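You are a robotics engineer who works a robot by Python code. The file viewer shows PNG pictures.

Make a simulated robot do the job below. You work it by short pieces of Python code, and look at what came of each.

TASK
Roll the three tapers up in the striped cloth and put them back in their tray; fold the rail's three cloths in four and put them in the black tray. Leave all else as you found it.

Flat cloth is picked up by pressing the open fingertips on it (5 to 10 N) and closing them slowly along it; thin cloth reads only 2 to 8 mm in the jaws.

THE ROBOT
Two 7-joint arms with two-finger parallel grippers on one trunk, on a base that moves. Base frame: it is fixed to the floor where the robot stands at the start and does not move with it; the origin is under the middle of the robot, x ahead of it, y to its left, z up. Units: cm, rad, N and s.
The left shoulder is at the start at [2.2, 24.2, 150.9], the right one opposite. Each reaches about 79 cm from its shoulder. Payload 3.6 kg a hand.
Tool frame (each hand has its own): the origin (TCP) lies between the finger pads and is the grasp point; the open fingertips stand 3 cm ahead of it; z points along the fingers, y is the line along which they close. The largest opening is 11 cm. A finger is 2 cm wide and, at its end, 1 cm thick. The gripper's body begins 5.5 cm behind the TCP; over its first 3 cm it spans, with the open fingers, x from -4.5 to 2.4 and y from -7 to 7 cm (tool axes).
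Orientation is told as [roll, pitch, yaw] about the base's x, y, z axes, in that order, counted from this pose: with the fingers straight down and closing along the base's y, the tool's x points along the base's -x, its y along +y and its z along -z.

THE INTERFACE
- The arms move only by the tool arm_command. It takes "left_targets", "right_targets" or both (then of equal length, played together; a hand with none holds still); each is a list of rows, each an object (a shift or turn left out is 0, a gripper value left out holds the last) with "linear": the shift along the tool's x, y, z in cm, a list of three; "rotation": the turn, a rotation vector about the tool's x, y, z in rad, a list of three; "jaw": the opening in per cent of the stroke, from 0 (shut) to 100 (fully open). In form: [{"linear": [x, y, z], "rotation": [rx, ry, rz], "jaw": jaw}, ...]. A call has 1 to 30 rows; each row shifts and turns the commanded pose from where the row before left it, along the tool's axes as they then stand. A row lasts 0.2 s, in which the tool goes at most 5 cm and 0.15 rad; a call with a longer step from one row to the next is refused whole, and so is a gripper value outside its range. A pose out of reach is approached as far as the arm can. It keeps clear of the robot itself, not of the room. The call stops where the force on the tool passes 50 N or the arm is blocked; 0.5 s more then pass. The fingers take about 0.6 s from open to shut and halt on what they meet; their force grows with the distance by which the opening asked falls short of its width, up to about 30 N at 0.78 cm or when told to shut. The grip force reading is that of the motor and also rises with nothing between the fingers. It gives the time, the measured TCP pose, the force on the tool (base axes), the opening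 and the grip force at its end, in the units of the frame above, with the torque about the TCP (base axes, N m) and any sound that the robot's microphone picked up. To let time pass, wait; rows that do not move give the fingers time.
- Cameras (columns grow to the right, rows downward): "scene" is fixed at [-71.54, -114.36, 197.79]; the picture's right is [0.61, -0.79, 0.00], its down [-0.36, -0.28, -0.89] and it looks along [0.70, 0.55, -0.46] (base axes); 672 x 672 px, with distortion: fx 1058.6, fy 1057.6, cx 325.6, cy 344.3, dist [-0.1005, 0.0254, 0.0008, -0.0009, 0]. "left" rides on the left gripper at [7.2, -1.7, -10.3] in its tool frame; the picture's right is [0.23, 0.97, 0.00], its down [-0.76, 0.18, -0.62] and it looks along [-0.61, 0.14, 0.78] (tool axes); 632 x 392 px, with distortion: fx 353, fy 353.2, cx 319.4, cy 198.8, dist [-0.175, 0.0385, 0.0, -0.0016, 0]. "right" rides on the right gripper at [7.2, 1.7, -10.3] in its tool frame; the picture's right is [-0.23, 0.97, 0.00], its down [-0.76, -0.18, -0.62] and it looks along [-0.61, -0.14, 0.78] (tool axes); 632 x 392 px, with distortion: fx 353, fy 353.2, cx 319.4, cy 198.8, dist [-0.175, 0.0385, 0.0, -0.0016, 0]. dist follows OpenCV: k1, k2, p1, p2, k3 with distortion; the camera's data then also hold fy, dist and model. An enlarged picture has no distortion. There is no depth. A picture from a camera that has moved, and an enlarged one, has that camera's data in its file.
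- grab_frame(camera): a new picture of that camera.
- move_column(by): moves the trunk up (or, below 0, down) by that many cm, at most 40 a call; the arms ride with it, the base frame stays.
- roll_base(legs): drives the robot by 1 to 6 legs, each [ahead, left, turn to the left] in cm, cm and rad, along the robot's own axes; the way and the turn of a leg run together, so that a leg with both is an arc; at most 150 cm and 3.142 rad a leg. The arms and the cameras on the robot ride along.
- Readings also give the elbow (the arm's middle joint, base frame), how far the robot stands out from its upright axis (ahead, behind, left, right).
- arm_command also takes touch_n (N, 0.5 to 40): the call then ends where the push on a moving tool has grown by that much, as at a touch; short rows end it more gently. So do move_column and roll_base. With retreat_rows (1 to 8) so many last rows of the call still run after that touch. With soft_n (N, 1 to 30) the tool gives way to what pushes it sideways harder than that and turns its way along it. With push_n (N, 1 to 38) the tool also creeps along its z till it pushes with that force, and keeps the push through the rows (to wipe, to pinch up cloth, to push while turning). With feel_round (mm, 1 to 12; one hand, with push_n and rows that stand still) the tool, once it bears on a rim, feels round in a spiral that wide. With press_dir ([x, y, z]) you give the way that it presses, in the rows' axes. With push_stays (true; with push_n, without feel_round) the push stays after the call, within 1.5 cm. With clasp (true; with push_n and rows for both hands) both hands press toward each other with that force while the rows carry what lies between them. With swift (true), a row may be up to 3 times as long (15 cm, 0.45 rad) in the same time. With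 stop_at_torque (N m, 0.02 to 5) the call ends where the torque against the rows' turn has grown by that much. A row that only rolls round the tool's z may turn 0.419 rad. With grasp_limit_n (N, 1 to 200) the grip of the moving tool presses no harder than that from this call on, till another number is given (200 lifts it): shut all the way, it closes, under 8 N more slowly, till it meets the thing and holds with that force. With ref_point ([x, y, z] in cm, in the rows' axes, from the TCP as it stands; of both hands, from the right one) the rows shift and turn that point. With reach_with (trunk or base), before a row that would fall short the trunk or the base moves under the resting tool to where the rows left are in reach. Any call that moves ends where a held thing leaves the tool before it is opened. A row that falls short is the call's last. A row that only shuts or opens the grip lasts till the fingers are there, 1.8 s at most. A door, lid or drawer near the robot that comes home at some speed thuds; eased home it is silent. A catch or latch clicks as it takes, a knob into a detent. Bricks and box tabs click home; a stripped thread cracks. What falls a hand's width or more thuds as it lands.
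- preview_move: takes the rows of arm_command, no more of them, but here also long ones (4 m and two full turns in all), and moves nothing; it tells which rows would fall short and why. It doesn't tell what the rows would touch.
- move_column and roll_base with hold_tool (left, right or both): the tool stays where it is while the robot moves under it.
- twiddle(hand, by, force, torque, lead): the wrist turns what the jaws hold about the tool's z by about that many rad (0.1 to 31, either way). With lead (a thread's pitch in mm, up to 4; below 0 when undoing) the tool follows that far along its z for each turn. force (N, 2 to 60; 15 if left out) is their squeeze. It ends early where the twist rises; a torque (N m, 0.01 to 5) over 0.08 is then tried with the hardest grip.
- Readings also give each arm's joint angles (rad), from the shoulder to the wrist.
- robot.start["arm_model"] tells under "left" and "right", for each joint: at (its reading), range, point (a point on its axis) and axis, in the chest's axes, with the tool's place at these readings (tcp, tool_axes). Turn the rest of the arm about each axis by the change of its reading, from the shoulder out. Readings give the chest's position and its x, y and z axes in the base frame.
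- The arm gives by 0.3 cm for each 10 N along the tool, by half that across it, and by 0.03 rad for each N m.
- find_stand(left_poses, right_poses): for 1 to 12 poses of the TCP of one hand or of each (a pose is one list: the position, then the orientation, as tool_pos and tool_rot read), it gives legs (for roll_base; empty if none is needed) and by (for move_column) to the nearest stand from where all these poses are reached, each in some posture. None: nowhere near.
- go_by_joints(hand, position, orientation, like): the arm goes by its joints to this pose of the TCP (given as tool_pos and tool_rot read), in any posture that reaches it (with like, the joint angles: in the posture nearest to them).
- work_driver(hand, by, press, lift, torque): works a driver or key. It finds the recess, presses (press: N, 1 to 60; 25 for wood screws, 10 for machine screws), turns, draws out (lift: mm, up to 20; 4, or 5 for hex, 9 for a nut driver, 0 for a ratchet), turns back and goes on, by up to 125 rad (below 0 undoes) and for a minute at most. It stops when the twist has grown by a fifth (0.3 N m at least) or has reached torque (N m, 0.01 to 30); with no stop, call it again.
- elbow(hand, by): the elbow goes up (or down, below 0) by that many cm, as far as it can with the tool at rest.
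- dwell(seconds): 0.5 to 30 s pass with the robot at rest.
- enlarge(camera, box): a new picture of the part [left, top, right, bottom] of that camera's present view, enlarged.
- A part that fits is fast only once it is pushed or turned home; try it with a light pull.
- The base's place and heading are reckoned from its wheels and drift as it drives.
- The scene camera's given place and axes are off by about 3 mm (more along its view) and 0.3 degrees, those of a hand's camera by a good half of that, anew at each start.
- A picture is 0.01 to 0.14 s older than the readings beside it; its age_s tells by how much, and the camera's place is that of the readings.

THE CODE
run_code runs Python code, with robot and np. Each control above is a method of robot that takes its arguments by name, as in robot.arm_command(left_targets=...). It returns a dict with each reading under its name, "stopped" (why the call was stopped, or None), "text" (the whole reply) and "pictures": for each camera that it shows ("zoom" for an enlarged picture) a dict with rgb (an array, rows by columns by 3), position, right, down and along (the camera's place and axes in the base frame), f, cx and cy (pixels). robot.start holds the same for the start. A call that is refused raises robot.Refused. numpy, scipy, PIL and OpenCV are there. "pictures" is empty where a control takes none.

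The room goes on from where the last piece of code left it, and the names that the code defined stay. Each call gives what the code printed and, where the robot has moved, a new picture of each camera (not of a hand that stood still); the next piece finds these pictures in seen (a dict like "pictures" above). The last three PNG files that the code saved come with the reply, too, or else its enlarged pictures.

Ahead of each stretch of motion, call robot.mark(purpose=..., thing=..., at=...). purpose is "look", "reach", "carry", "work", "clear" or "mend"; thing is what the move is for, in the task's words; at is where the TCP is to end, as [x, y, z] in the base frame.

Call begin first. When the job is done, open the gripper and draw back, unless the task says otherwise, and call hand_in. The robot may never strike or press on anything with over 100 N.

Request:
begin()

```text
The code runs in /workdir/runs/start0.
time_s: 0.0
left_tool_pos: [41.19, 3.81, 145.42]
left_tool_rot: [0.002, 0.002, 0.007]
left_force: [0.0, 0.0, 0.0]
left_torque: [0.0, 0.0, 0.0]
left_opening: 10.99
left_grasp_force: 0.0
left_joint angles: [1.958, 0.302, -1.632, 1.599, -1.854, 1.977, -2.491]
left_elbow: [30.7, 30.71, 162.19]
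right_tool_pos: [32.41, -34.47, 145.57]
right_tool_rot: [0.0, 0.006, 0.006]
right_force: [0.0, 0.0, 0.0]
right_torque: [0.0, 0.0, 0.0]
right_opening: 10.99
right_grasp_force: 0.1
right_joint angles: [-0.197, 2.124, 0.394, 2.107, -1.55, 1.717, -3.011]
right_elbow: [8.3, -50.09, 167.29]
trunk travel left (down, up): [-62.2, 14.1]
robot x, y, heading: [0.02, -0.19, -0.002]
stands out: [47.0, 28.0, 37.0, 58.0]
chest position: [0.22, -0.03, 150.86]
chest axes: [[1.0, 0.0, -0.0052], [0.0, 1.0, 0.0001], [0.0052, -0.0001, 1.0]]
at 0 s; pictures: scene, right, left
```

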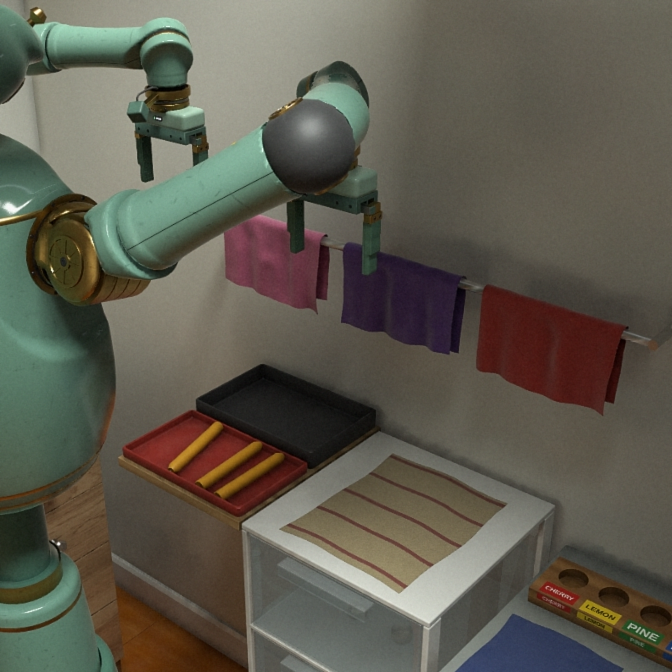

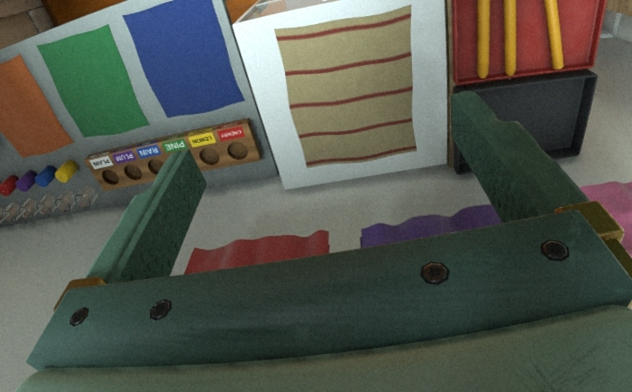

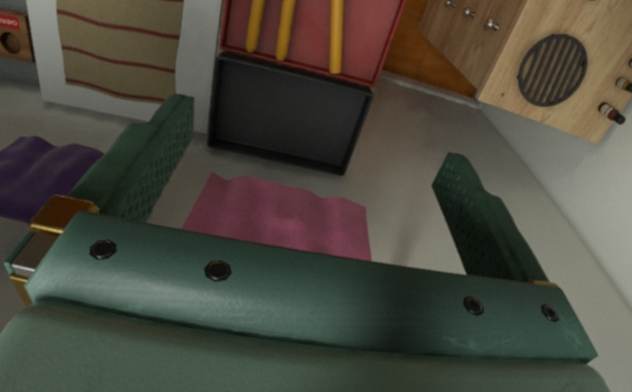

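```python
import json
s=robot.start
print(s.keys())
for k,v in s.items():
    if k not in('pictures','text'): print(k,v)
for c,p in s['pictures'].items():
    print(c,{k:v for k,v in p.items() if k!='rgb'})
r=robot.enlarge(camera='scene',box=[100,340,400,560])
r2=robot.enlarge(camera='scene',box=[230,410,580,660])
r3=robot.enlarge(camera='scene',box=[200,180,672,440])
print(r['text']);print({k:v for k,v in r['pictures']['zoom'].items() if k!='rgb'})
```

```text
dict_keys(['stopped', 'text', 'time_s', 'left_tool_pos', 'left_tool_rot', 'left_force', 'left_torque', 'left_opening', 'left_grasp_force', 'left_joint angles', 'left_elbow', 'right_tool_pos', 'right_tool_rot', 'right_force', 'right_torque', 'right_opening', 'right_grasp_force', 'right_joint angles', 'right_elbow', 'trunk travel left (down, up)', 'robot x, y, heading', 'stands out', 'chest position', 'chest axes', 'pictures', 'arm_model'])
stopped None
time_s 0.0
left_tool_pos [41.19, 3.81, 145.42]
left_tool_rot [0.002, 0.002, 0.007]
left_force [0.0, 0.0, 0.0]
left_torque [0.0, 0.0, 0.0]
left_opening 10.99
left_grasp_force 0.0
left_joint angles [1.958, 0.302, -1.632, 1.599, -1.854, 1.977, -2.491]
left_elbow [30.7, 30.71, 162.19]
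right_tool_pos [32.41, -34.47, 145.57]
right_tool_rot [0.0, 0.006, 0.006]
right_force [0.0, 0.0, 0.0]
right_torque [0.0, 0.0, 0.0]
right_opening 10.99
right_grasp_force 0.1
right_joint angles [-0.197, 2.124, 0.394, 2.107, -1.55, 1.717, -3.011]
right_elbow [8.3, -50.09, 167.29]
trunk travel left (down, up) [-62.2, 14.1]
robot x, y, heading [0.02, -0.19, -0.002]
stands out [47.0, 28.0, 37.0, 58.0]
chest position [0.22, -0.03, 150.86]
chest axes [[1.0, 0.0, -0.0052], [0.0, 1.0, 0.0001], [0.0052, -0.0001, 1.0]]
arm_model {'left': {'at': [1.95826, 0.30212, -1.63276, 1.5982, -1.85354, 1.97676, -2.49076], 'range': [[-1.15192, 2.96706], [-0.40143, 2.56563], [-2.56563, 2.56563], [0.03491, 2.51327], [-2.86234, 2.86234], [-2.86234, 2.86234], [-3.00197, 3.00197]], 'point': [[1.95, 17.39, 0.02], [1.95, 24.19, 0.02], [10.22, 26.98, 3.4], [30.39, 30.7, 11.45], [35.52, 22.64, 12.92], [40.88, 3.82, 13.81], [40.9, 3.83, 8.31]], 'axis': [[0.0, -1.0, 0.0001], [-0.3782, 0.0001, 0.9257], [-0.8838, -0.2976, -0.361], [0.3604, 0.0589, -0.9309], [-0.2739, 0.9607, -0.0453], [0.5174, 0.6919, 0.5036], [-0.004, -0.0019, 1.0]], 'slides': [False, False, False, False, False, False, False], 'tcp': [40.96, 3.86, -5.19], 'tool_axes': [[-1.0, -0.0075, -0.0041], [-0.0075, 1.0, 0.0019], [0.004, 0.0019, -1.0]]}, 'right': {'at': [-0.19652, 2.12372, 0.39514, 2.10749, -1.54915, 1.71705, -3.00982], 'range': [[-1.15192, 2.96706], [-0.40143, 2.56563], [-2.56563, 2.56563], [0.03491, 2.51327], [-2.86234, 2.86234], [-2.86234, 2.86234], [-3.00197, 3.00197]], 'point': [[1.95, -17.35, 0.03], [1.95, -24.15, 0.03], [2.91, -32.11, 4.85], [7.97, -50.11, 16.52], [16.86, -46.33, 16.71], [32.15, -34.41, 13.93], [32.15, -34.41, 8.43]], 'axis': [[0.0, -1.0, 0.0001], [-0.9808, 0.0, 0.1949], [0.1024, -0.8509, 0.5152], [-0.2244, 0.4848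, 0.8453], [0.7806, 0.6088, -0.1419], [-0.1189, 0.8573, -0.501], [-0.0005, -0.001, -1.0]], 'slides': [False, False, False, False, False, False, False], 'tcp': [32.14, -34.43, -5.07], 'tool_axes': [[-1.0, -0.0057, 0.0005], [-0.0057, 1.0, -0.001], [-0.0005, -0.001, -1.0]]}}
scene {'position': array([ -71.54, -114.36,  197.79]), 'right': array([ 0.6137, -0.7895,  0.    ]), 'down': array([-0.3602, -0.28  , -0.8899]), 'along': array([ 0.7026,  0.5461, -0.4562]), 'f': 1058.6, 'cx': 325.6, 'cy': 344.3, 'fy': 1057.6, 'dist': array([-0.1005,  0.0254,  0.0008, -0.0009,  0.    ]), 'model': 'radial', 'age_s': 0.074}
right {'position': array([ 25.09, -32.74, 156.06]), 'right': array([ 0.2224,  0.9749, -0.0032]), 'down': array([ 0.7663, -0.1727,  0.6189]), 'along': array([ 0.6028, -0.14  , -0.7856]), 'f': 353.0, 'cx': 319.4, 'cy': 198.8, 'fy': 353.2, 'dist': array([-0.175 ,  0.0385,  0.    , -0.0016,  0.    ]), 'model': 'radial', 'age_s': 0.034}
left {'position': array([ 34.04,   2.07, 155.78]), 'right': array([-0.2338,  0.9723,  0.0013]), 'down': array([0.7614, 0.1822, 0.6222]), 'along': array([ 0.6047,  0.1465, -0.7829]), 'f': 353.0, 'cx': 319.4, 'cy': 198.8, 'fy': 353.2, 'dist': array([-0.175 ,  0.0385,  0.    , -0.0016,  0.    ]), 'model': 'radial', 'age_s': 0.044}
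2.22 times; it has an f, cx and cy of its own
{'position': array([ -71.54, -114.36,  197.79]), 'right': array([ 0.6137, -0.7895,  0.    ]), 'down': array([-0.3602, -0.28  , -0.8899]), 'along': array([ 0.7026,  0.5461, -0.4562]), 'f': 2355.0, 'cx': 505.6, 'cy': 98.8, 'age_s': 0.074}
at 0 s; pictures: 002_zoom.png, 003_zoom.png, 004_zoom.png
```

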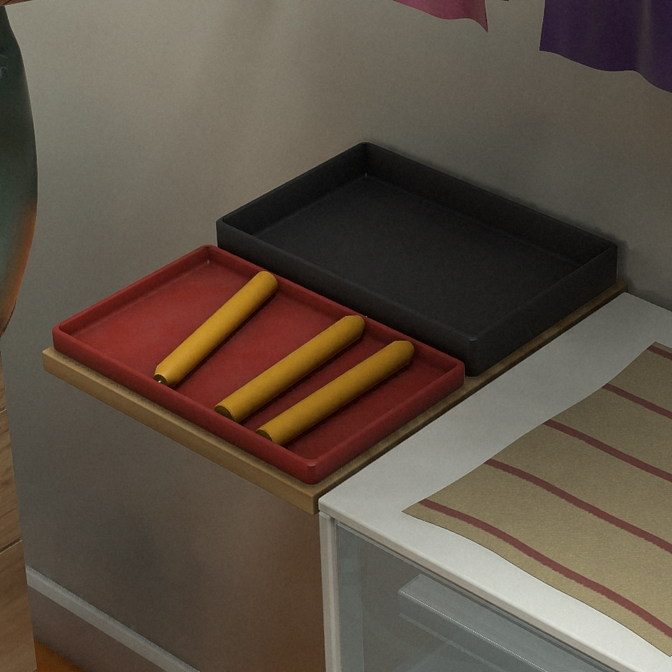

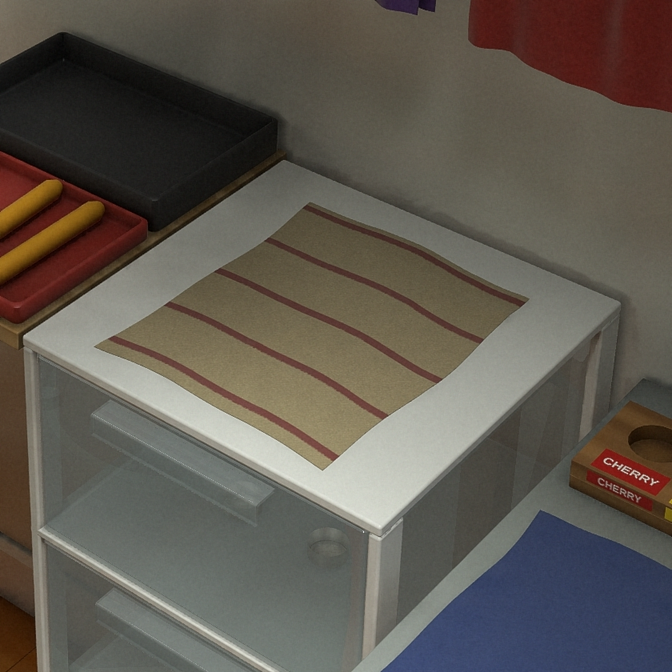

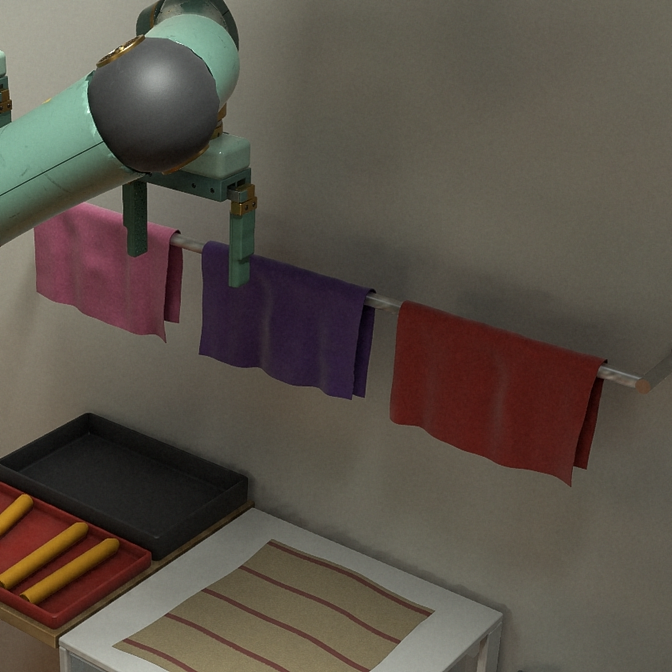

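```python
import cv2
from PIL import Image, ImageDraw
from scipy.spatial.transform import Rotation as Rot
np.set_printoptions(precision=2,suppress=True,linewidth=160)
def Kof(p): return np.array([[p['f'],0,p['cx']],[0,p.get('fy',p['f']),p['cy']],[0,0,1.]])
def Dof(p): return np.array(p['dist'],float) if 'dist' in p else np.zeros(5)
def Rof(p):
    M=np.array([p['right'],p['down'],p['along']],float)
    u,_,vt=np.linalg.svd(M);return u@vt
def ray(p,uv):
    q=cv2.undistortPointsIter(np.array([[uv]],float),Kof(p),Dof(p),None,None,(3,50,1e-9))[0,0]
    d=Rof(p).T@np.array([q[0],q[1],1.]);return np.array(p['position'],float),d/np.linalg.norm(d)
def onp(p,uv,val,ax=2):
    o,d=ray(p,uv);return o+d*(val-o[ax])/d[ax]
def proj(p,X):
    X=np.atleast_2d(np.array(X,float));Y=(X-p['position'])@Rof(p).T
    return cv2.projectPoints(Y,np.zeros(3),np.zeros(3),Kof(p),Dof(p))[0][:,0]
def tri(*obs):
    A=np.zeros((3,3));b=np.zeros(3);rs=[ray(p,uv) for p,uv in obs]
    for o,d in rs:
        M=np.eye(3)-np.outer(d,d);A+=M;b+=M@o
    X=np.linalg.solve(A,b)
    return X,[round(float(np.linalg.norm(np.cross(X-o,d))),2) for o,d in rs]
def zoom(c,box): 
    return robot.enlarge(camera=c,box=box)['pictures']['zoom']
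def save(p,name,box=None,k=2,grid=0,gain=1.0):
    im=Image.fromarray(np.clip(p['rgb']*gain,0,255).astype(np.uint8))
    if box is None: box=[0,0,im.width,im.height]
    im=im.crop(box).resize((int((box[2]-box[0])*k),int((box[3]-box[1])*k)),Image.BICUBIC)
    if grid:
        d=ImageDraw.Draw(im)
        for x in range((box[0]//grid+1)*grid,box[2],grid):
            d.line([((x+.5-box[0])*k,0),((x+.5-box[0])*k,6)],fill=(255,255,0));d.text(((x-box[0])*k+2,6),str(x),fill=(255,255,0))
        for y in range((box[1]//grid+1)*grid,box[3],grid):
            d.line([(0,(y+.5-box[1])*k),(6,(y+.5-box[1])*k)],fill=(255,255,0));d.text((8,(y-box[1])*k-4),str(y),fill=(255,255,0))
    im.save(name)
S0=s['pictures']
Z1=r['pictures']['zoom'];Z2=r2['pictures']['zoom'];Z3=r3['pictures']['zoom']
ZR1=zoom('right',[220,0,620,260])
ZL1=zoom('left',[20,0,420,270])
ZR2=zoom('right',[0,0,300,240])
```

```text
at 0 s; pictures: 005_zoom.png, 006_zoom.png, 007_zoom.png
```

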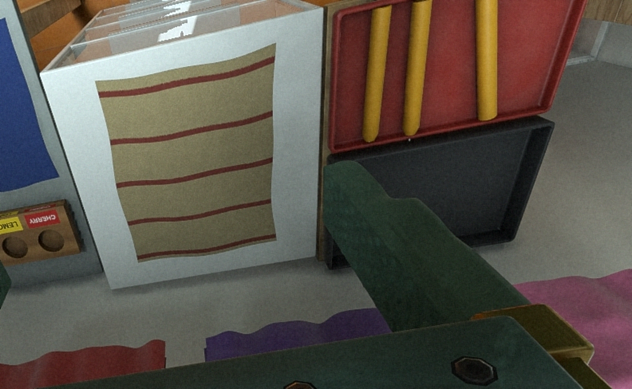

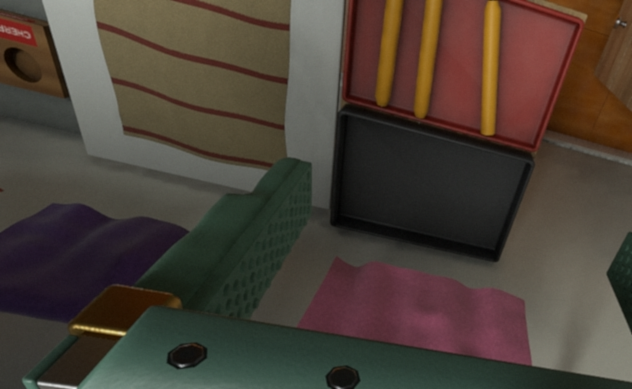

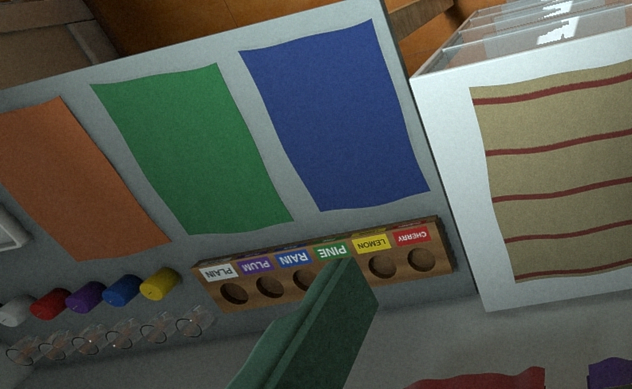

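```python
T={
'cloth near-right':[(Z2,(323,470)),(ZR1,(95,81))],
'cloth near-left':[(Z2,(95,346)),(ZR1,(276,43))],
'cloth far-left':[(Z2,(309,202)),(ZR1,(276,240))],
'cloth far-right':[(Z2,(529,299)),(ZR1,(137,262)),(ZL1,(124,135))],
'unit near-right':[(Z2,(381,531)),(ZR1,(40,72))],
'unit near-left':[(Z2,(23,340)),(ZR1,(323,8))],
'unit far-right':[(Z2,(621,301)),(ZR1,(111,289)),(ZL1,(88,154))],
'unit far-left':[(Z2,(285,160)),(ZR1,(317,257))],
'black far-left top':[(Z1,(362,142)),(ZL1,(499,262)),(ZR1,(514,241))],
'black near-left top':[(Z1,(216,220)),(ZL1,(535,156)),(ZR1,(554,123))],
'black near-right top':[(Z1,(473,342)),(ZL1,(339,108)),(ZR1,(328,157))],
'black far-right top':[(Z1,(618,245)),(ZL1,(331,225)),(ZR1,(328,269))],
'red far-left top':[(Z1,(208,245)),(ZL1,(538,151)),(ZR1,(550,111))],
'red near-left top':[(Z1,(51,327)),(ZL1,(585,20))],
'red near-right top':[(Z1,(312,467)),(ZR1,(333,11))],
'red far-right top':[(Z1,(465,363)),(ZL1,(342,99)),(ZR1,(329,152))],
'tA far':[(Z1,(406,349)),(ZL1,(383,103)),(ZR1,(370,138))],
'tB far':[(Z1,(358,323)),(ZL1,(421,114)),(ZR1,(411,133))],
'tC far':[(Z1,(269,279)),(ZL1,(488,133)),(ZR1,(487,118))],
'tC near':[(Z1,(163,378)),(ZL1,(493,3))],
'tA near':[(Z1,(265,437)),(ZR1,(382,8))],
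'pink bot right':[(Z3,(165,342)),(ZL1,(336,257))],
'pink bot left':[(Z3,(37,291)),(ZL1,(524,300))],
'purple bot right':[(Z3,(352,399)),(ZR1,(206,337))],
'red bot left':[(Z3,(391,421)),(ZR1,(165,340))],
}
for k,v in T.items(): print(k,*tri(*v))
```

```text
cloth near-right [ 36.91 -44.33  88.01] [0.27, 0.27]
cloth near-left [ 37.76 -19.17  88.49] [0.29, 0.29]
cloth far-left [ 68.82 -20.75  88.22] [0.39, 0.39]
cloth far-right [ 68.77 -45.85  87.35] [0.37, 0.6, 0.32]
unit near-right [ 34.2  -51.7   87.49] [0.32, 0.32]
unit near-left [ 35.21 -12.86  87.79] [0.27, 0.27]
unit far-right [ 73.85 -52.57  87.12] [0.5, 0.51, 0.2]
unit far-left [ 74.81 -13.46  87.38] [0.52, 0.52]
black far-left top [75.67 17.84 91.85] [0.4, 0.15, 0.42]
black near-left top [55.36 17.37 92.79] [0.43, 0.3, 0.18]
black near-right top [ 54.98 -12.22  91.39] [0.64, 0.7, 1.19]
black far-right top [ 75.23 -12.32  91.4 ] [0.53, 0.2, 0.61]
red far-left top [55.05 18.31 90.07] [0.45, 0.25, 0.53]
red near-left top [37.28 18.63 90.33] [0.02, 0.02]
red near-right top [ 35.26 -12.49  91.02] [0.14, 0.14]
red far-right top [ 54.37 -11.96  89.88] [0.37, 0.37, 0.65]
tA far [53.71 -6.06 89.37] [0.36, 0.3, 0.59]
tB far [54.04 -0.37 89.59] [0.42, 0.17, 0.46]
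tC far [54.2  10.   89.95] [0.4, 0.28, 0.55]
tC near [38.35  6.51 89.63] [0.02, 0.02]
tA near [36.38 -6.46 90.56] [0.2, 0.2]
pink bot right [ 64.66  -6.34 114.84] [0.15, 0.15]
pink bot left [ 65.06  16.46 115.79] [0.19, 0.19]
purple bot right [ 63.47 -35.01 115.98] [0.5, 0.5]
red bot left [ 63.87 -40.28 114.7 ] [0.36, 0.36]
at 0 s; pictures: none, as the robot has not moved
```

```python
Zp=zoom('scene',[215,200,345,330])
Zv=zoom('scene',[330,225,480,375])
Zr=zoom('scene',[465,265,672,430])
for nm,uv in [('rail end',(642,385)),('rail1',(385,302)),('rail2',(190,243))]:
    for x in (65,66,67): print(nm,onp(Z3,uv,x,0))
```

```text
rail end [ 65.   -68.56 128.14]
rail end [ 66.   -68.22 127.63]
rail end [ 67.   -67.89 127.12]
rail1 [ 65.   -38.05 129.12]
rail1 [ 66.   -37.5  128.61]
rail1 [ 67.   -36.94 128.11]
rail2 [ 65.   -10.21 129.49]
rail2 [ 66.    -9.45 128.99]
rail2 [ 67.    -8.69 128.49]
at 0 s; pictures: 008_zoom.png, 009_zoom.png, 010_zoom.png
```

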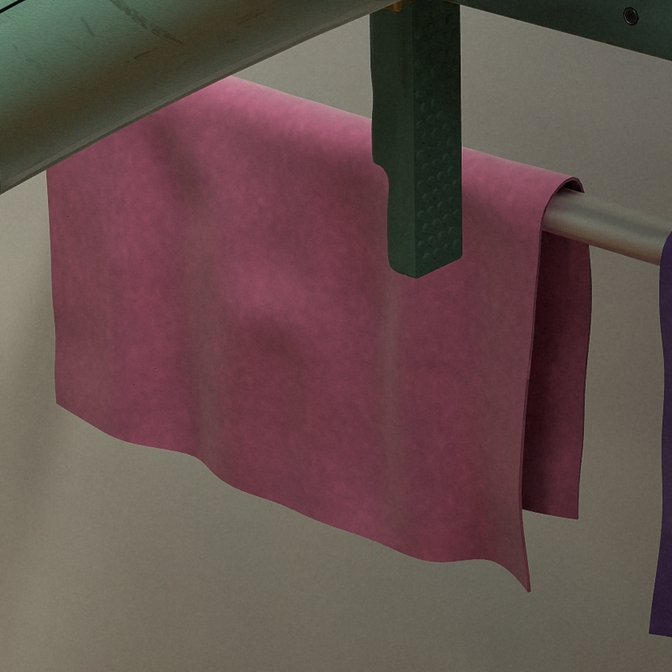

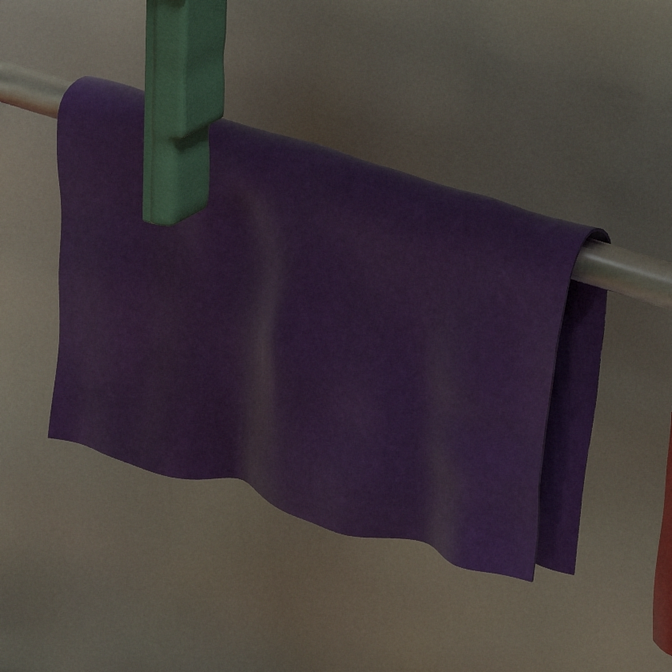

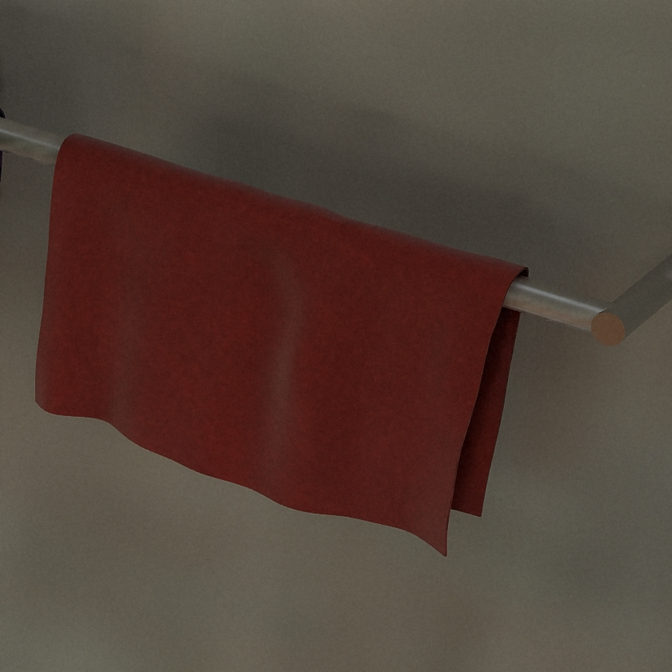

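```python
X,e=tri((Z2,(541,512)),(ZR2,(430,190)));print('blue corner',X,e)
zt=X[2]
for uv in [(365,0),(0,88),(476,295),(200,35)]: print('table',onp(ZR2,uv,zt))
for nm,P,f,b,t in [('pink',Zp,(529,591),(578,518),(568,178)),('purple',Zv,(533,581),(574,574),(596,228)),('red',Zr,(446,555),(482,516),(520,267))]:
    top=onp(P,t,65.6,0);print(nm,'top',top,'front',onp(P,f,top[1],1),'back',onp(P,b,top[1],1))
print('handle',onp(Z2,(93,420),-20,1),onp(Z2,(258,510),-43,1),onp(Z2,(270,497),34.4,0),onp(Z2,(110,402),35,0))
pi=np.pi
print(robot.find_stand(left_poses=[[45,8,90.5,0,0,0],[45,-6,90.5,0,0,0],[48,-32.5,90.5,0,0,-pi/2],[55,-32.5,90.5,0,0,-pi/2],[38,-24,90.5,0,0,0],[54,-24,92,0,0.3,0]],right_poses=[[38,-40,90.5,0,0,0],[54,-40,92,0,0.3,0]]))
print(robot.find_stand(left_poses=[[65,-16,131,0,-0.4,0]],right_poses=[[65,-30,131,0,-0.4,0]]))
print(robot.preview_move(left_targets=[{'linear':[-4,-10,55]}]))
```

```text
blue corner [ 52.02 -56.9   79.71] [0.32, 0.32]
table [ 24.89 -55.84  79.71]
table [  22.83 -113.27   79.71]
table [ 74.   -55.42  79.71]
table [ 23.51 -79.98  79.71]
pink top [ 65.6   -7.63 130.41] front [ 63.37  -7.63 115.67] back [ 66.17  -7.63 117.47]
purple top [ 65.6  -35.87 130.  ] front [ 62.65 -35.87 116.86] back [ 65.63 -35.87 115.92]
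red top [ 65.6  -63.97 129.47] front [ 61.44 -63.97 116.03] back [ 65.37 -63.97 116.33]
handle [ 36.72 -20.    81.26] [ 30.11 -43.    87.89] [ 34.4  -41.17  85.28] [ 35.   -23.52  86.1 ]
{'stopped': None, 'text': 'legs: [[0.0, -30.0, 0.0]]\nby: -60.0', 'legs': [[0.0, -30.0, 0.0]], 'by': -60.0, 'pictures': {}}
{'stopped': None, 'text': 'legs: [[7.5, -7.5, 0.0], [0.0, 0.0, -0.262]]\nby: 0.0', 'legs': [[7.5, -7.5, 0.0], [0.0, 0.0, -0.262]], 'by': 0.0, 'pictures': {}}
{'stopped': None, 'text': 'left hand would fall short: row 1 (row 1: the arm is stretched; short by 9.4 cm and 0.0 rad; the last pose is in reach with the trunk moved by -20.0 cm; with reach_with the robot looks for a place from which the rows are in reach)', 'left hand would fall short': 'row 1 (row 1: the arm is stretched; short by 9.4 cm and 0.0 rad; the last pose is in reach with the trunk moved by -20.0 cm; with reach_with the robot looks for a place from which the rows are in reach)', 'pictures': {}}
at 0 s; pictures: scene
```

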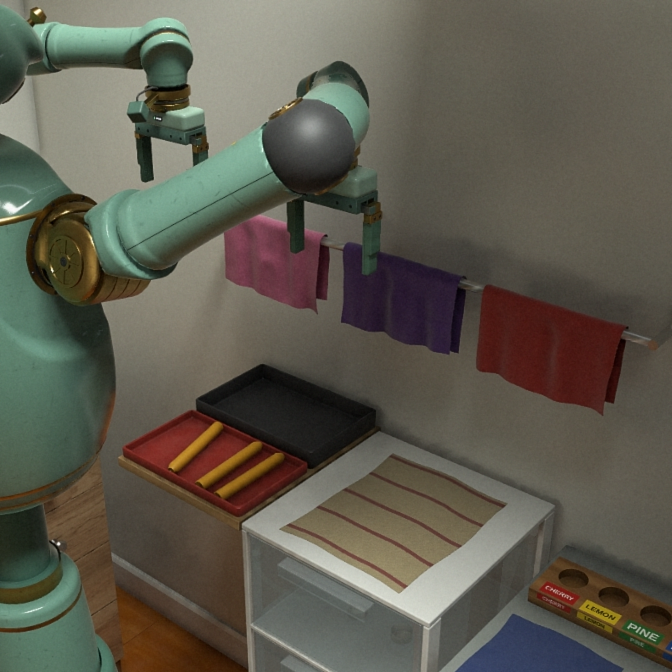

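```python
from scipy.optimize import least_squares
AM=robot.start['arm_model']
R0=np.diag([-1.,1,-1])
def Rrpy(r): return Rot.from_euler('xyz',r).as_matrix()@R0
def rpy(R): return Rot.from_matrix(R@R0).as_euler('xyz')
def ori(yaw=0,fwd=0,side=0):
    # yaw about the tool's own axis, then fingers lean forward (+x) by fwd and to the left (+y) by side; degrees
    return Rot.from_euler('zyx',[yaw,-fwd,side],degrees=True).as_matrix()@R0
def fk(h,q):
    m=AM[h];R=np.eye(3);t=np.zeros(3);pts=[]
    for i in range(7):
        a=np.array(m['axis'][i]);a=a/np.linalg.norm(a);p=np.array(m['point'][i])
        pts.append(R@p+t)
        Ri=Rot.from_rotvec(a*(q[i]-m['at'][i])).as_matrix()
        t=R@(p-Ri@p)+t;R=R@Ri
    Tm=np.array(m['tool_axes']).T;u,_,vt=np.linalg.svd(Tm)
    return R@np.array(m['tcp'])+t,R@(u@vt),np.array(pts)
def ik(h,p,R,chest,q0,w=0.02,lim=True):
    rg=np.array(AM[h]['range']);p=np.array(p,float)-chest
    def f(q):
        P,Rq,_=fk(h,q)
        return np.r_[P-p,20*Rot.from_matrix(Rq@R.T).as_rotvec(),w*(q-q0)]
    lo,hi=rg[:,0].copy(),rg[:,1].copy()
    if not lim: lo[6]=-9;hi[6]=9
    r=least_squares(f,np.clip(q0,lo+1e-3,hi-1e-3),bounds=(lo,hi))
    return r.x,np.linalg.norm(r.fun[:6]),fk(h,r.x)[2][3]+chest
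def track(h,poses,chest,q,n=6):
    P,R,_=fk(h,q);P=P+chest
    for p,Rn in poses:
        rv=Rot.from_matrix(R.T@Rn).as_rotvec()
        for t in np.linspace(0,1,n+1)[1:]:
            q,e,el=ik(h,P+(np.array(p)-P)*t,R@Rot.from_rotvec(rv*t).as_matrix(),chest,q,w=0.1,lim=False)
        P,R=np.array(p,float),Rn
        print(h,P,'q',q,'err %.2f'%e,'elbow',el)
    return q
ch=np.array([0.2,-31,123.])
qL=np.array(AM['left']['at']);qR=np.array(AM['right']['at'])
track('left',[((45,-6,90.5),ori(0)),((46,8,90.5),ori(-12)),((52,-32.5,90.5),ori(-90)),((38.5,-24.5,90),ori(-180,30)),((54,-24.5,93),ori(-180,-10)),((50,-32,92),ori(-180,72)),((66,-32,92),ori(-180,72))],ch,qL)
print()
track('left',[((45,-6,90.5),ori(0)),((52,-32.5,90.5),ori(90))],ch,qL)
print()
track('right',[((40,-45,110),ori(90)),((38.5,-40.5,90),ori(180,30)),((54,-40.5,93),ori(180,-10)),((50,-32,92),ori(180,72))],ch,qR)
print(onp(S0['scene'],(40,520),0,0),onp(S0['scene'],(114,380),0,1))
Zt=zoom('right',[60,0,320,100])
```

```text
left [45.  -6.  90.5] q [ 1.47  0.78 -1.87  1.65 -2.09  1.44 -2.66] err 0.00 elbow [ 26.    13.26 119.82]
left [46.   8.  90.5] q [ 1.5   1.   -1.91  1.48 -1.97  1.39 -3.25] err 0.00 elbow [ 21.22  17.94 120.71]
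left [ 52.  -32.5  90.5] q [ 1.44 -0.11 -1.91  0.78 -1.87  1.49 -4.25] err 0.00 elbow [ 32.49 -12.9  118.1 ]
left [ 38.5 -24.5  90. ] q [ 1.77  0.13 -2.38  2.05 -2.69  1.25 -4.36] err 0.00 elbow [ 33.14  -4.67 127.15]
left [ 54.  -24.5  93. ] q [ 1.52 -0.06 -2.11  0.61 -1.53  1.65 -6.2 ] err 0.00 elbow [ 33.05 -11.08 120.09]
left [ 50. -32.  92.] q [ 1.74 -0.35 -2.57  1.54 -2.86  1.5  -4.19] err 3.72 elbow [ 30.95 -18.94 125.35]
left [ 66. -32.  92.] q [ 1.39 -0.29 -2.57  0.69 -2.86  0.92 -4.33] err 0.96 elbow [ 30.67 -17.36 115.45]

left [45.  -6.  90.5] q [ 1.47  0.78 -1.87  1.65 -2.09  1.44 -2.66] err 0.00 elbow [ 26.    13.26 119.82]
left [ 52.  -32.5  90.5] q [ 1.33 -0.09 -1.62  0.78 -2.22  1.65 -1.18] err 0.00 elbow [ 32.03 -12.4  115.43]

right [ 40. -45. 110.] q [-1.06  2.57  1.13  1.9  -1.66  1.56 -3.99] err 0.00 elbow [ 26.8  -69.94 135.51]
right [ 38.5 -40.5  90. ] q [-1.15  2.57  0.64  2.28 -2.66  0.86 -4.46] err 8.72 elbow [ 27.87 -70.68 131.93]
right [ 54.  -40.5  93. ] q [-1.15  2.57  0.78  1.73 -1.38  0.84 -5.63] err 13.93 elbow [ 27.92 -70.43 132.24]
right [ 50. -32.  92.] q [-1.15  2.57  0.79  2.11 -2.86  0.85 -4.53] err 18.59 elbow [ 27.92 -70.41 132.27]
[  0.    -6.84 106.65] [ 21.8    0.   117.77]
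at 0 s; pictures: 015_zoom.png
```

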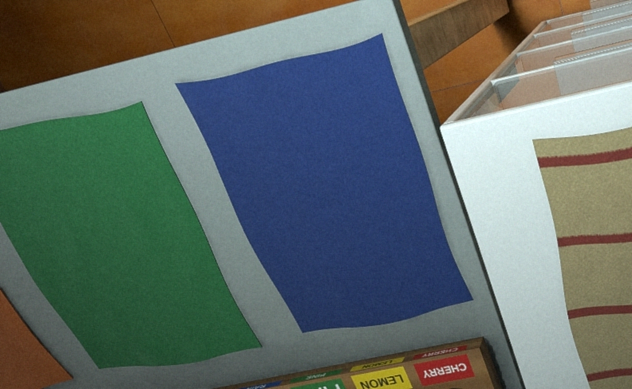

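```python
def oriz(yaw,fwd,head):
    # ori, then turned about the vertical by head
    return Rot.from_euler('z',head,degrees=True).as_matrix()@ori(yaw,fwd)
ch0=np.array([0.2,0,121.]);ch=np.array([3.2,-31,121.])
q=track('left',[((43,6,108),ori(90,10)),((46,8,90),oriz(180,22,12))],ch0,qL)
q=track('left',[((50,-23,100),oriz(180,22,0)),((58,-32.5,90),oriz(180,22,-90)),((45,-6,90),oriz(180,22,0)),((52,-32.5,90),oriz(180,22,-90)),((66.3,-23.5,90.2),ori(180,30)),((51,-23.5,92),ori(180,45)),((56,-32.5,93),ori(180,0)),((36,-32.5,93),ori(180,0)),((40,-32.5,91),oriz(180,0,-90)),((45,3,92),oriz(180,0,-90))],ch,q)
print()
q=track('left',[((42,-8,108),ori(180,40,-10))],ch,q)
likeR=q.copy()
print(ik('right',(42,-54,108),ori(180,40,10),ch,likeR))
```

```text
left [ 43.   6. 108.] q [ 1.69  0.4  -1.53  1.79 -2.26  1.95 -0.82] err 0.00 elbow [ 31.77  33.76 124.59]
left [46.  8. 90.] q [ 1.22  0.41 -1.57  1.75 -2.86  1.81  1.03] err 0.00 elbow [ 30.15  33.89 110.82]
left [ 50. -23. 100.] q [ 1.41  0.46 -1.49  1.83 -2.67  1.86  0.77] err 0.00 elbow [ 34.03   4.55 116.72]
left [ 58.  -32.5  90. ] q [ 1.27  0.05 -1.45  0.79 -1.96  1.41 -1.3 ] err 0.00 elbow [ 35.19  -8.16 112.21]
left [45. -6. 90.] q [ 0.93  0.99 -1.27  2.08 -2.8   1.6   0.62] err 0.00 elbow [ 21.37  17.65 110.05]
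left [ 52.  -32.5  90. ] q [ 1.2   0.22 -1.42  1.25 -2.12  1.42 -1.02] err 0.00 elbow [ 34.27  -2.65 110.21]
left [ 66.3 -23.5  90.2] q [ 1.15  0.13 -1.25  0.94 -2.83  1.37  0.46] err 0.00 elbow [ 34.15  -5.65 109.21]
left [ 51.  -23.5  92. ] q [ 1.8   0.17 -2.39  1.9  -2.86  1.26  1.88] err 0.00 elbow [ 35.87  -3.36 126.16]
left [ 56.  -32.5  93. ] q [ 1.58 -0.13 -2.03  0.78 -1.66  1.49  0.42] err 0.00 elbow [ 35.77 -13.39 119.98]
left [ 36.  -32.5  93. ] q [ 1.71  0.1  -2.    1.83 -1.92  1.34  1.32] err 0.00 elbow [ 36.32  -6.22 124.14]
left [ 40.  -32.5  91. ] q [ 1.74  0.05 -2.12  1.67 -1.76  1.2  -0.36] err 0.00 elbow [ 36.25  -7.85 124.71]
left [45.  3. 92.] q [ 1.97  0.91 -2.47  1.78 -1.73  1.13 -1.16] err 0.00 elbow [ 25.08  16.62 126.98]

left [ 42.  -8. 108.] q [ 2.09  1.16 -2.08  2.49 -2.54  1.31  1.2 ] err 0.00 elbow [ 18.63  20.82 127.07]
(array([ 2.09,  1.16, -2.08,  2.49, -2.54,  1.31,  1.19]), np.float64(7.630452891825957e-08), array([ 18.59, -82.81, 127.06]))
at 0 s; pictures: none, as the robot has not moved
```

```python
ST=dict(robot.start)
def upd(r):
    global ST
    ST.update({k:v for k,v in r.items() if k!='pictures'});return r
def cur(h): return np.array(ST[h+'_tool_pos'],float),Rrpy(ST[h+'_tool_rot'])
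def brief(r=None):
    r=r or ST
    print('stopped:',r.get('stopped'),'t',r.get('time_s'))
    for h in('left','right'):
        if h+'_tool_pos' in r: print(h,r[h+'_tool_pos'],r[h+'_tool_rot'],'F',r.get(h+'_force'),'open',r.get(h+'_opening'),'g',r.get(h+'_grasp_force'),'q',r.get(h+'_joint angles'),'el',r.get(h+'_elbow'))
def rvec(Ra,Rb): return Rot.from_matrix(Ra.T@Rb).as_rotvec()
def plan(W,v=4.0,w=0.14,smooth=1,start=None,ease=True):
    # W: hand -> list of (pos,R,opening cm or None[,speed]); equal lengths; gives hand -> rows
    hs=list(W);n=len(W[hs[0]]);K={}
    for h in hs:
        p,R=(start or {}).get(h) or cur(h);ks=[(p,R,ST[h+'_opening'],False)]
        for wp in W[h]:
            j=wp[2] if len(wp)>2 else None
            ks.append((ks[-1][0] if wp[0] is None else np.array(wp[0],float),ks[-1][1] if wp[1] is None else wp[1],ks[-1][2] if j is None else j,j is not None))
        K[h]=ks
    cost=[]
    for i in range(n):
        vi=min([W[h][i][3] for h in hs if len(W[h][i])>3] or [v])
        cost.append(max(max(np.linalg.norm(K[h][i+1][0]-K[h][i][0])/vi,np.linalg.norm(rvec(K[h][i][1],K[h][i+1][1]))/w,0.3) for h in hs))
    C=np.r_[0,np.cumsum(cost)]
    if ease and C[-1]>2:
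        N=int(np.ceil(C[-1]+1));st=np.ones(N);st[0]=st[-1]=.5
    else:
        N=int(np.ceil(C[-1]-1e-6));st=np.ones(N)
    ss=np.r_[0,np.cumsum(st)]/st.sum()*C[-1]
    out={}
    for h in hs:
        P=[];Rs=[];J=[]
        for s_ in ss:
            i=min(np.searchsorted(C,s_,side='right')-1,n-1);t=(s_-C[i])/cost[i];a,b=K[h][i],K[h][i+1]
            P.append(a[0]+(b[0]-a[0])*t);Rs.append(a[1]@Rot.from_rotvec(rvec(a[1],b[1])*t).as_matrix())
            J.append(a[2]+(b[2]-a[2])*t if any(k[3] for k in K[h][1:i+2]) else None)
        P=np.array(P)
        for _ in range(smooth): P[1:-1]=.25*P[:-2]+.5*P[1:-1]+.25*P[2:]
        rows=[]
        for k in range(1,len(P)):
            d={'linear':[float(x) for x in Rs[k-1].T@(P[k]-P[k-1])],'rotation':[float(x) for x in rvec(Rs[k-1],Rs[k])]}
            if J[k] is not None: d['jaw']=float(np.clip(J[k]/11*100,0,100))
            rows.append(d)
        out[h+'_targets']=rows
    return out
def prev(rows):
    n=len(next(iter(rows.values())))
    if n>30:
        m=int(np.ceil(n/30));nr={}
        for k,rs in rows.items():
            nr[k]=[]
            for i in range(0,n,m):
                p=np.zeros(3);R=np.eye(3)
                for d in rs[i:i+m]: p=p+R@np.array(d.get('linear',[0,0,0]));R=R@Rot.from_rotvec(d.get('rotation',[0,0,0])).as_matrix()
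                nr[k].append({'linear':p.tolist(),'rotation':Rot.from_matrix(R).as_rotvec().tolist()})
        rows=nr
    return robot.preview_move(**rows)['text']
def run(rows,**kw):
    n=len(next(iter(rows.values())));m=int(np.ceil(n/30));sz=int(np.ceil(n/m))
    for i in range(0,n,sz):
        r=upd(robot.arm_command(**{k:v[i:i+sz] for k,v in rows.items()},**kw))
        if r['stopped']: break
    return r
def go(W,v=4.0,w=0.14,smooth=1,start=None,ease=True,check=True,**kw):
    rows=plan(W,v,w,smooth,start,ease)
    if check:
        t=prev(rows)
        if 'fall short' in t and 'no row' not in t.lower(): raise RuntimeError(t)
    r=run(rows,**kw);return r
print(prev(plan({'left':[((41,3,140),ori(20))]})))
q,e,el=ik('right',(44,-56,108),ori(180,25,0),ch,np.array([1.5,.5,-1.6,2.0,-2.4,1.7,.7]));print(q,e,el)
robot.mark(purpose='reach',thing='striped cloth',at=[41,-25,108])
r=upd(robot.go_by_joints(hand='right',position=[41,-25,138],orientation=rpy(ori(180,25)).tolist(),like=q.tolist()));brief(r)
robot.mark(purpose='reach',thing='taper',at=[46,8,100])
r=upd(robot.move_column(by=-30));print(r['text'])
```

```text
every row is in reach
[ 1.66  1.08 -1.52  2.25 -2.41  1.78  0.63] 1.306348326640423e-05 [ 22.23 -81.37 122.77]
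stopped: None t 4.5
left [41.19, 3.8, 145.43] [0.002, 0.002, 0.007] F [0.1, -0.3, 0.0] open 10.99 g 0.1 q [1.957, 0.302, -1.632, 1.599, -1.855, 1.977, -2.491] el [30.7, 30.71, 162.19]
right [40.93, -25.01, 138.08] [-0.006, 0.434, 3.14] F [-0.2, 0.7, -0.1] open 10.99 g 0.1 q [1.642, 1.086, -1.484, 2.257, -2.416, 1.798, 0.614] el [19.19, -50.41, 152.3]
time_s: 8.7
left_tool_pos: [41.15, 3.84, 115.49]
left_tool_rot: [0.0, 0.002, 0.007]
left_force: [-0.2, -0.1, -0.3]
left_torque: [0.03, -0.03, 0.0]
left_opening: 10.99
left_grasp_force: 0.0
left_joint angles: [2.183, 0.339, -1.689, 1.777, -1.703, 1.854, -2.321]
left_elbow: [33.71, 31.8, 134.39]
right_tool_pos: [40.9, -25.01, 108.13]
right_tool_rot: [-0.003, 0.437, 3.141]
right_force: [-0.2, 0.3, -0.1]
right_torque: [-0.03, -0.02, -0.02]
right_opening: 10.99
right_grasp_force: 0.0
right_joint angles: [1.529, 1.131, -1.182, 2.423, -2.529, 2.012, 0.562]
right_elbow: [22.3, -51.32, 119.0]
trunk travel left (down, up): [-32.2, 44.1]
robot x, y, heading: [0.02, -0.19, -0.002]
stands out: [47.0, 28.0, 38.0, 58.0]
chest position: [4.65, 0.0, 120.85]
chest axes: [[0.9917, 0.0, -0.1288], [0.0, 1.0, 0.0], [0.1288, 0.0, 0.9917]]
at 9 s; pictures: scene, right, left
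```

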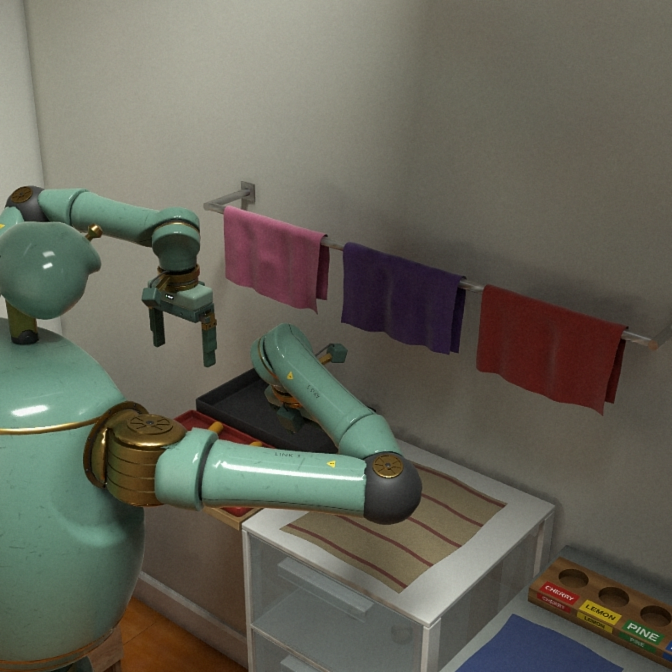

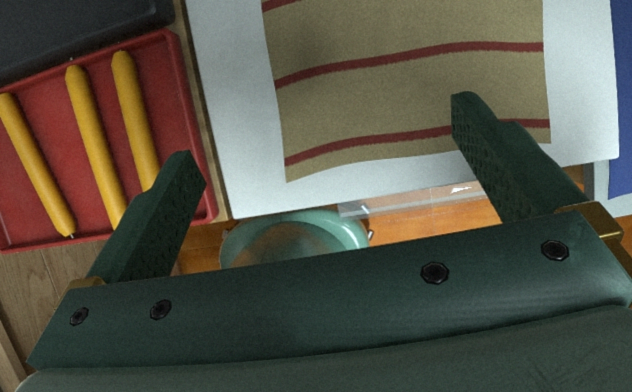

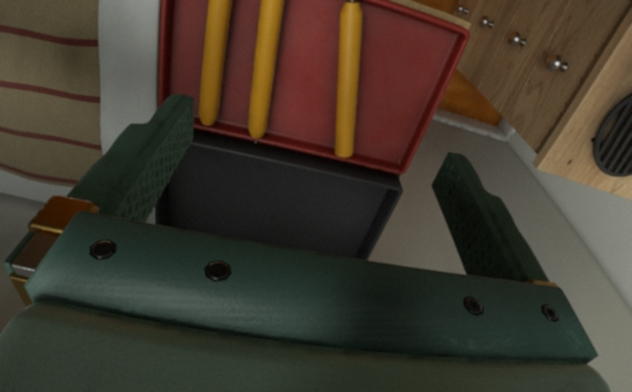

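```python
S1=dict(seen)
ZLa=zoom('left',[140,0,480,210])
ZRa=zoom('right',[0,20,260,270])
ZRb=zoom('right',[200,0,632,260])
```

```text
at 9 s; pictures: 020_zoom.png, 021_zoom.png, 022_zoom.png
```

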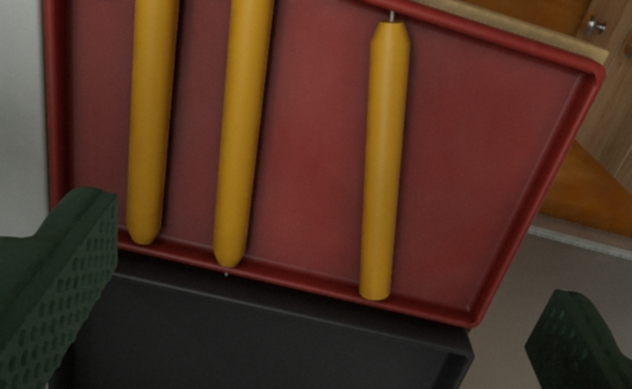

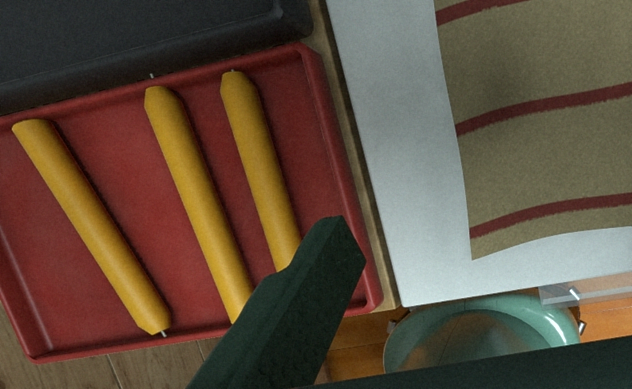

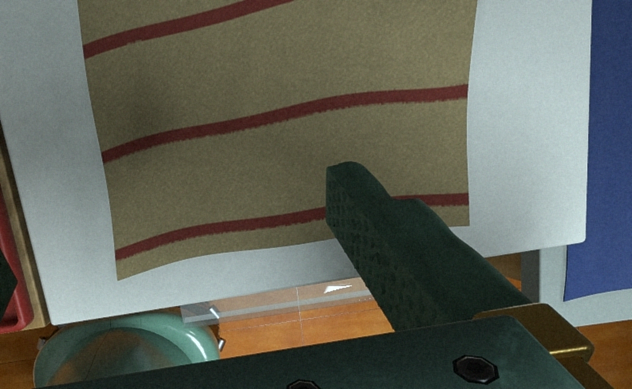

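```python
print('C wick',*tri((ZLa,(392,12)),(ZRa,(164,336))))
print('B wick',*tri((ZLa,(226,274)),(ZRa,(152,75))))
print('cloth near-left',*tri((ZRb,(118,280)),(ZR1,(276,43))),*tri((ZRb,(118,280)),(Z2,(95,346))))
print('cloth near-right',*tri((ZRb,(470,226)),(ZR1,(95,81))),*tri((ZRb,(470,226)),(Z2,(323,470))))
print('unit near-left',*tri((ZRb,(51,326)),(Z2,(23,340))));print('unit near-right',*tri((ZRb,(586,242)),(Z2,(381,531))))
zc=89.3
for nm,P,uvs in [('C L',ZLa,[(390,45),(376,288)]),('C R',ZRa,[(150,315),(33,132)]),('B L',ZLa,[(253,2),(230,250)]),('B R',ZRa,[(238,300),(162,102)]),('A L',ZLa,[(157,2),(144,228)]),('A R',ZRa,[(285,245),(238,88)])]:
    print(nm,[onp(P,u,zc) for u in uvs])
print('dia',np.linalg.norm(onp(ZLa,(367,150),zc)-onp(ZLa,(403,150),zc)))
for uv in [(323,470),(360,435),(390,413),(440,378),(483,340),(529,299),(480,277),(430,250),(380,230),(309,202),(265,240),(215,270),(166,303),(95,346),(150,370),(230,410),(280,440)]: print(uv,onp(Z2,uv,87.8))
```

```text
C wick [37.18  5.98 90.05] [0.48, 0.48]
B wick [54.97 -0.48 89.71] [0.35, 0.35]
cloth near-left [ 37.71 -18.89  87.69] [0.11, 0.11] [ 37.89 -19.3   88.51] [0.11, 0.11]
cloth near-right [ 36.78 -44.19  88.42] [0.17, 0.17] [ 36.9  -44.53  88.18] [0.09, 0.09]
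unit near-left [ 35.17 -12.99  87.97] [0.23, 0.23]
unit near-right [ 34.17 -52.04  87.81] [0.02, 0.02]
C L [array([39.25,  6.58, 89.3 ]), array([54.25, 10.1 , 89.3 ])]
C R [array([38.45,  7.04, 89.3 ]), array([53.28, 10.38, 89.3 ])]
B L [array([39.  , -1.07, 89.3 ]), array([53.7 , -0.42, 89.3 ])]
B R [array([38.29, -0.74, 89.3 ]), array([52.97, -0.38, 89.3 ])]
A L [array([40.19, -6.01, 89.3 ]), array([53.43, -6.18, 89.3 ])]
A R [array([41.63, -5.9 , 89.3 ]), array([52.58, -6.2 , 89.3 ])]
dia 2.2006936609708623
(323, 470) [ 37.36 -44.34  87.8 ]
(360, 435) [ 42.93 -44.31  87.8 ]
(390, 413) [ 46.92 -44.74  87.8 ]
(440, 378) [ 53.65 -45.61  87.8 ]
(483, 340) [ 60.73 -45.81  87.8 ]
(529, 299) [ 68.79 -46.    87.8 ]
(480, 277) [ 69.05 -40.62  87.8 ]
(430, 250) [ 69.99 -34.54  87.8 ]
(380, 230) [ 69.93 -28.87  87.8 ]
(309, 202) [ 69.79 -20.54  87.8 ]
(265, 240) [ 61.62 -21.    87.8 ]
(215, 270) [ 54.62 -20.2   87.8 ]
(166, 303) [ 47.63 -19.8   87.8 ]
(95, 346) [ 38.62 -18.8   87.8 ]
(150, 370) [ 38.95 -24.86  87.8 ]
(230, 410) [ 38.85 -33.7   87.8 ]
(280, 440) [ 38.27 -39.36  87.8 ]
at 9 s; pictures: none, as the robot has not moved
```

```python
def tcp_for(pt,R,ahead): return np.array(pt,float)-R[:,2]*ahead
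RC=oriz(180,22,12.9);cC=np.array([46,8.35,89.8])
gC=tcp_for(cC,RC,2.5)
robot.mark(purpose='reach',thing='taper',at=gC.tolist())
r=go({'left':[((42,5.5,107),ori(95,11),8),(gC-RC[:,2]*6,RC,5.5)]});brief(r)
```

```text
stopped: None t 14.3
left [43.0, 7.66, 97.57] [-0.003, 0.386, -2.92] F [-0.4, 0.1, 0.1] open 5.6 g 0.0 q [1.705, 0.428, -1.761, 2.101, -2.623, 1.874, 1.34] el [36.21, 34.47, 120.21]
right [41.02, -25.01, 108.07] [-0.003, 0.437, 3.141] F [-0.1, 0.2, 0.0] open 10.99 g 0.0 q [1.529, 1.131, -1.182, 2.421, -2.527, 2.011, 0.56] el [22.3, -51.32, 119.0]
at 14 s; pictures: scene, left
```

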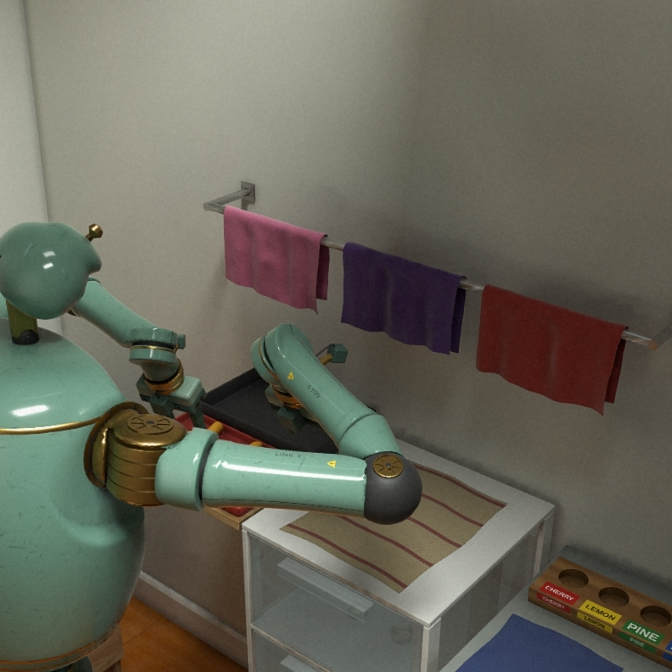

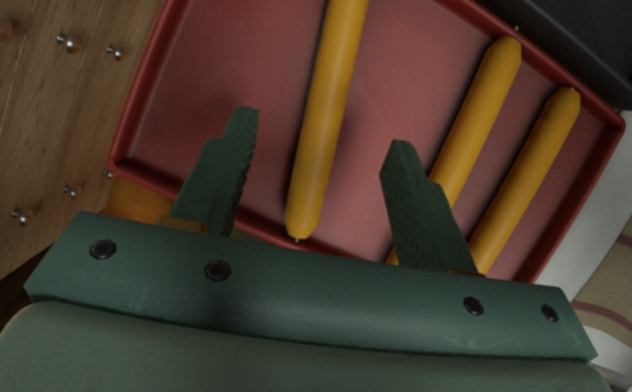

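```python
P=seen['left'];S2=dict(seen)
print('C wick',*tri((ZLa,(392,12)),(P,(297,241))));print('B wick',*tri((ZLa,(226,274)),(P,(517,28))))
for uv in [(349,2),(324,110),(302,220),(505,52),(450,170),(567,103),(485,250)]: print(uv,onp(P,uv,89.6))
print(proj(P,cC))
```

```text
C wick [37.66  6.07 90.2 ] [0.06, 0.06]
B wick [54.84 -0.35 90.41] [0.11, 0.11]
(349, 2) [51.34  9.   89.6 ]
(324, 110) [45.39  7.74 89.6 ]
(302, 220) [38.86  6.18 89.6 ]
(505, 52) [53.43 -0.68 89.6 ]
(450, 170) [45.48 -0.95 89.6 ]
(567, 103) [53.04 -6.51 89.6 ]
(485, 250) [41.74 -6.37 89.6 ]
[[319.07  95.41]]
at 14 s; pictures: none, as the robot has not moved
```

```python
def lowz(h):
    p,R=cur(h);o=ST[h+'_opening']/2
    return min((p+R@np.array([a,b,3.]))[2] for a in(-1,1) for b in(-o-1,o+1))
def jaw(**kw):
    ex={k:kw.pop(k) for k in list(kw) if k not in('left','right')}
    return upd(robot.arm_command(**{h+'_targets':[{'jaw':float(np.clip(o/11*100,0,100))}] for h,o in kw.items()},**ex))
cC=np.array([46.1,8.0,89.9]);gC=tcp_for(cC,RC,2.5)
r=go({'left':[(gC+[0,0,0.8],RC,5.0)]},v=3)
r=go({'left':[(gC-[0,0,1.2],RC)]},v=0.25,ease=False,touch_n=2.5);brief(r);print('low',lowz('left'))
```

```text
stopped: stopped in row 9 (left hand): the force on the tool changed by as much as was asked; the commanded pose now lies on the row's line, as far along as the tool got t 18.3
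left [45.07, 7.74, 91.36] [0.0, 0.387, -2.918] F [-0.7, -0.1, 2.2] open 5.0 g 0.0 q [1.632, 0.398, -1.885, 1.972, -2.656, 1.681, 1.412] el [36.3, 33.69, 117.72]
right [41.0, -25.03, 108.06] [-0.003, 0.437, 3.141] F [0.1, 0.3, -0.4] open 10.99 g 0.1 q [1.527, 1.131, -1.182, 2.419, -2.527, 2.011, 0.562] el [22.3, -51.32, 119.0]
low 88.20445163482835
at 18 s; pictures: scene, left
```

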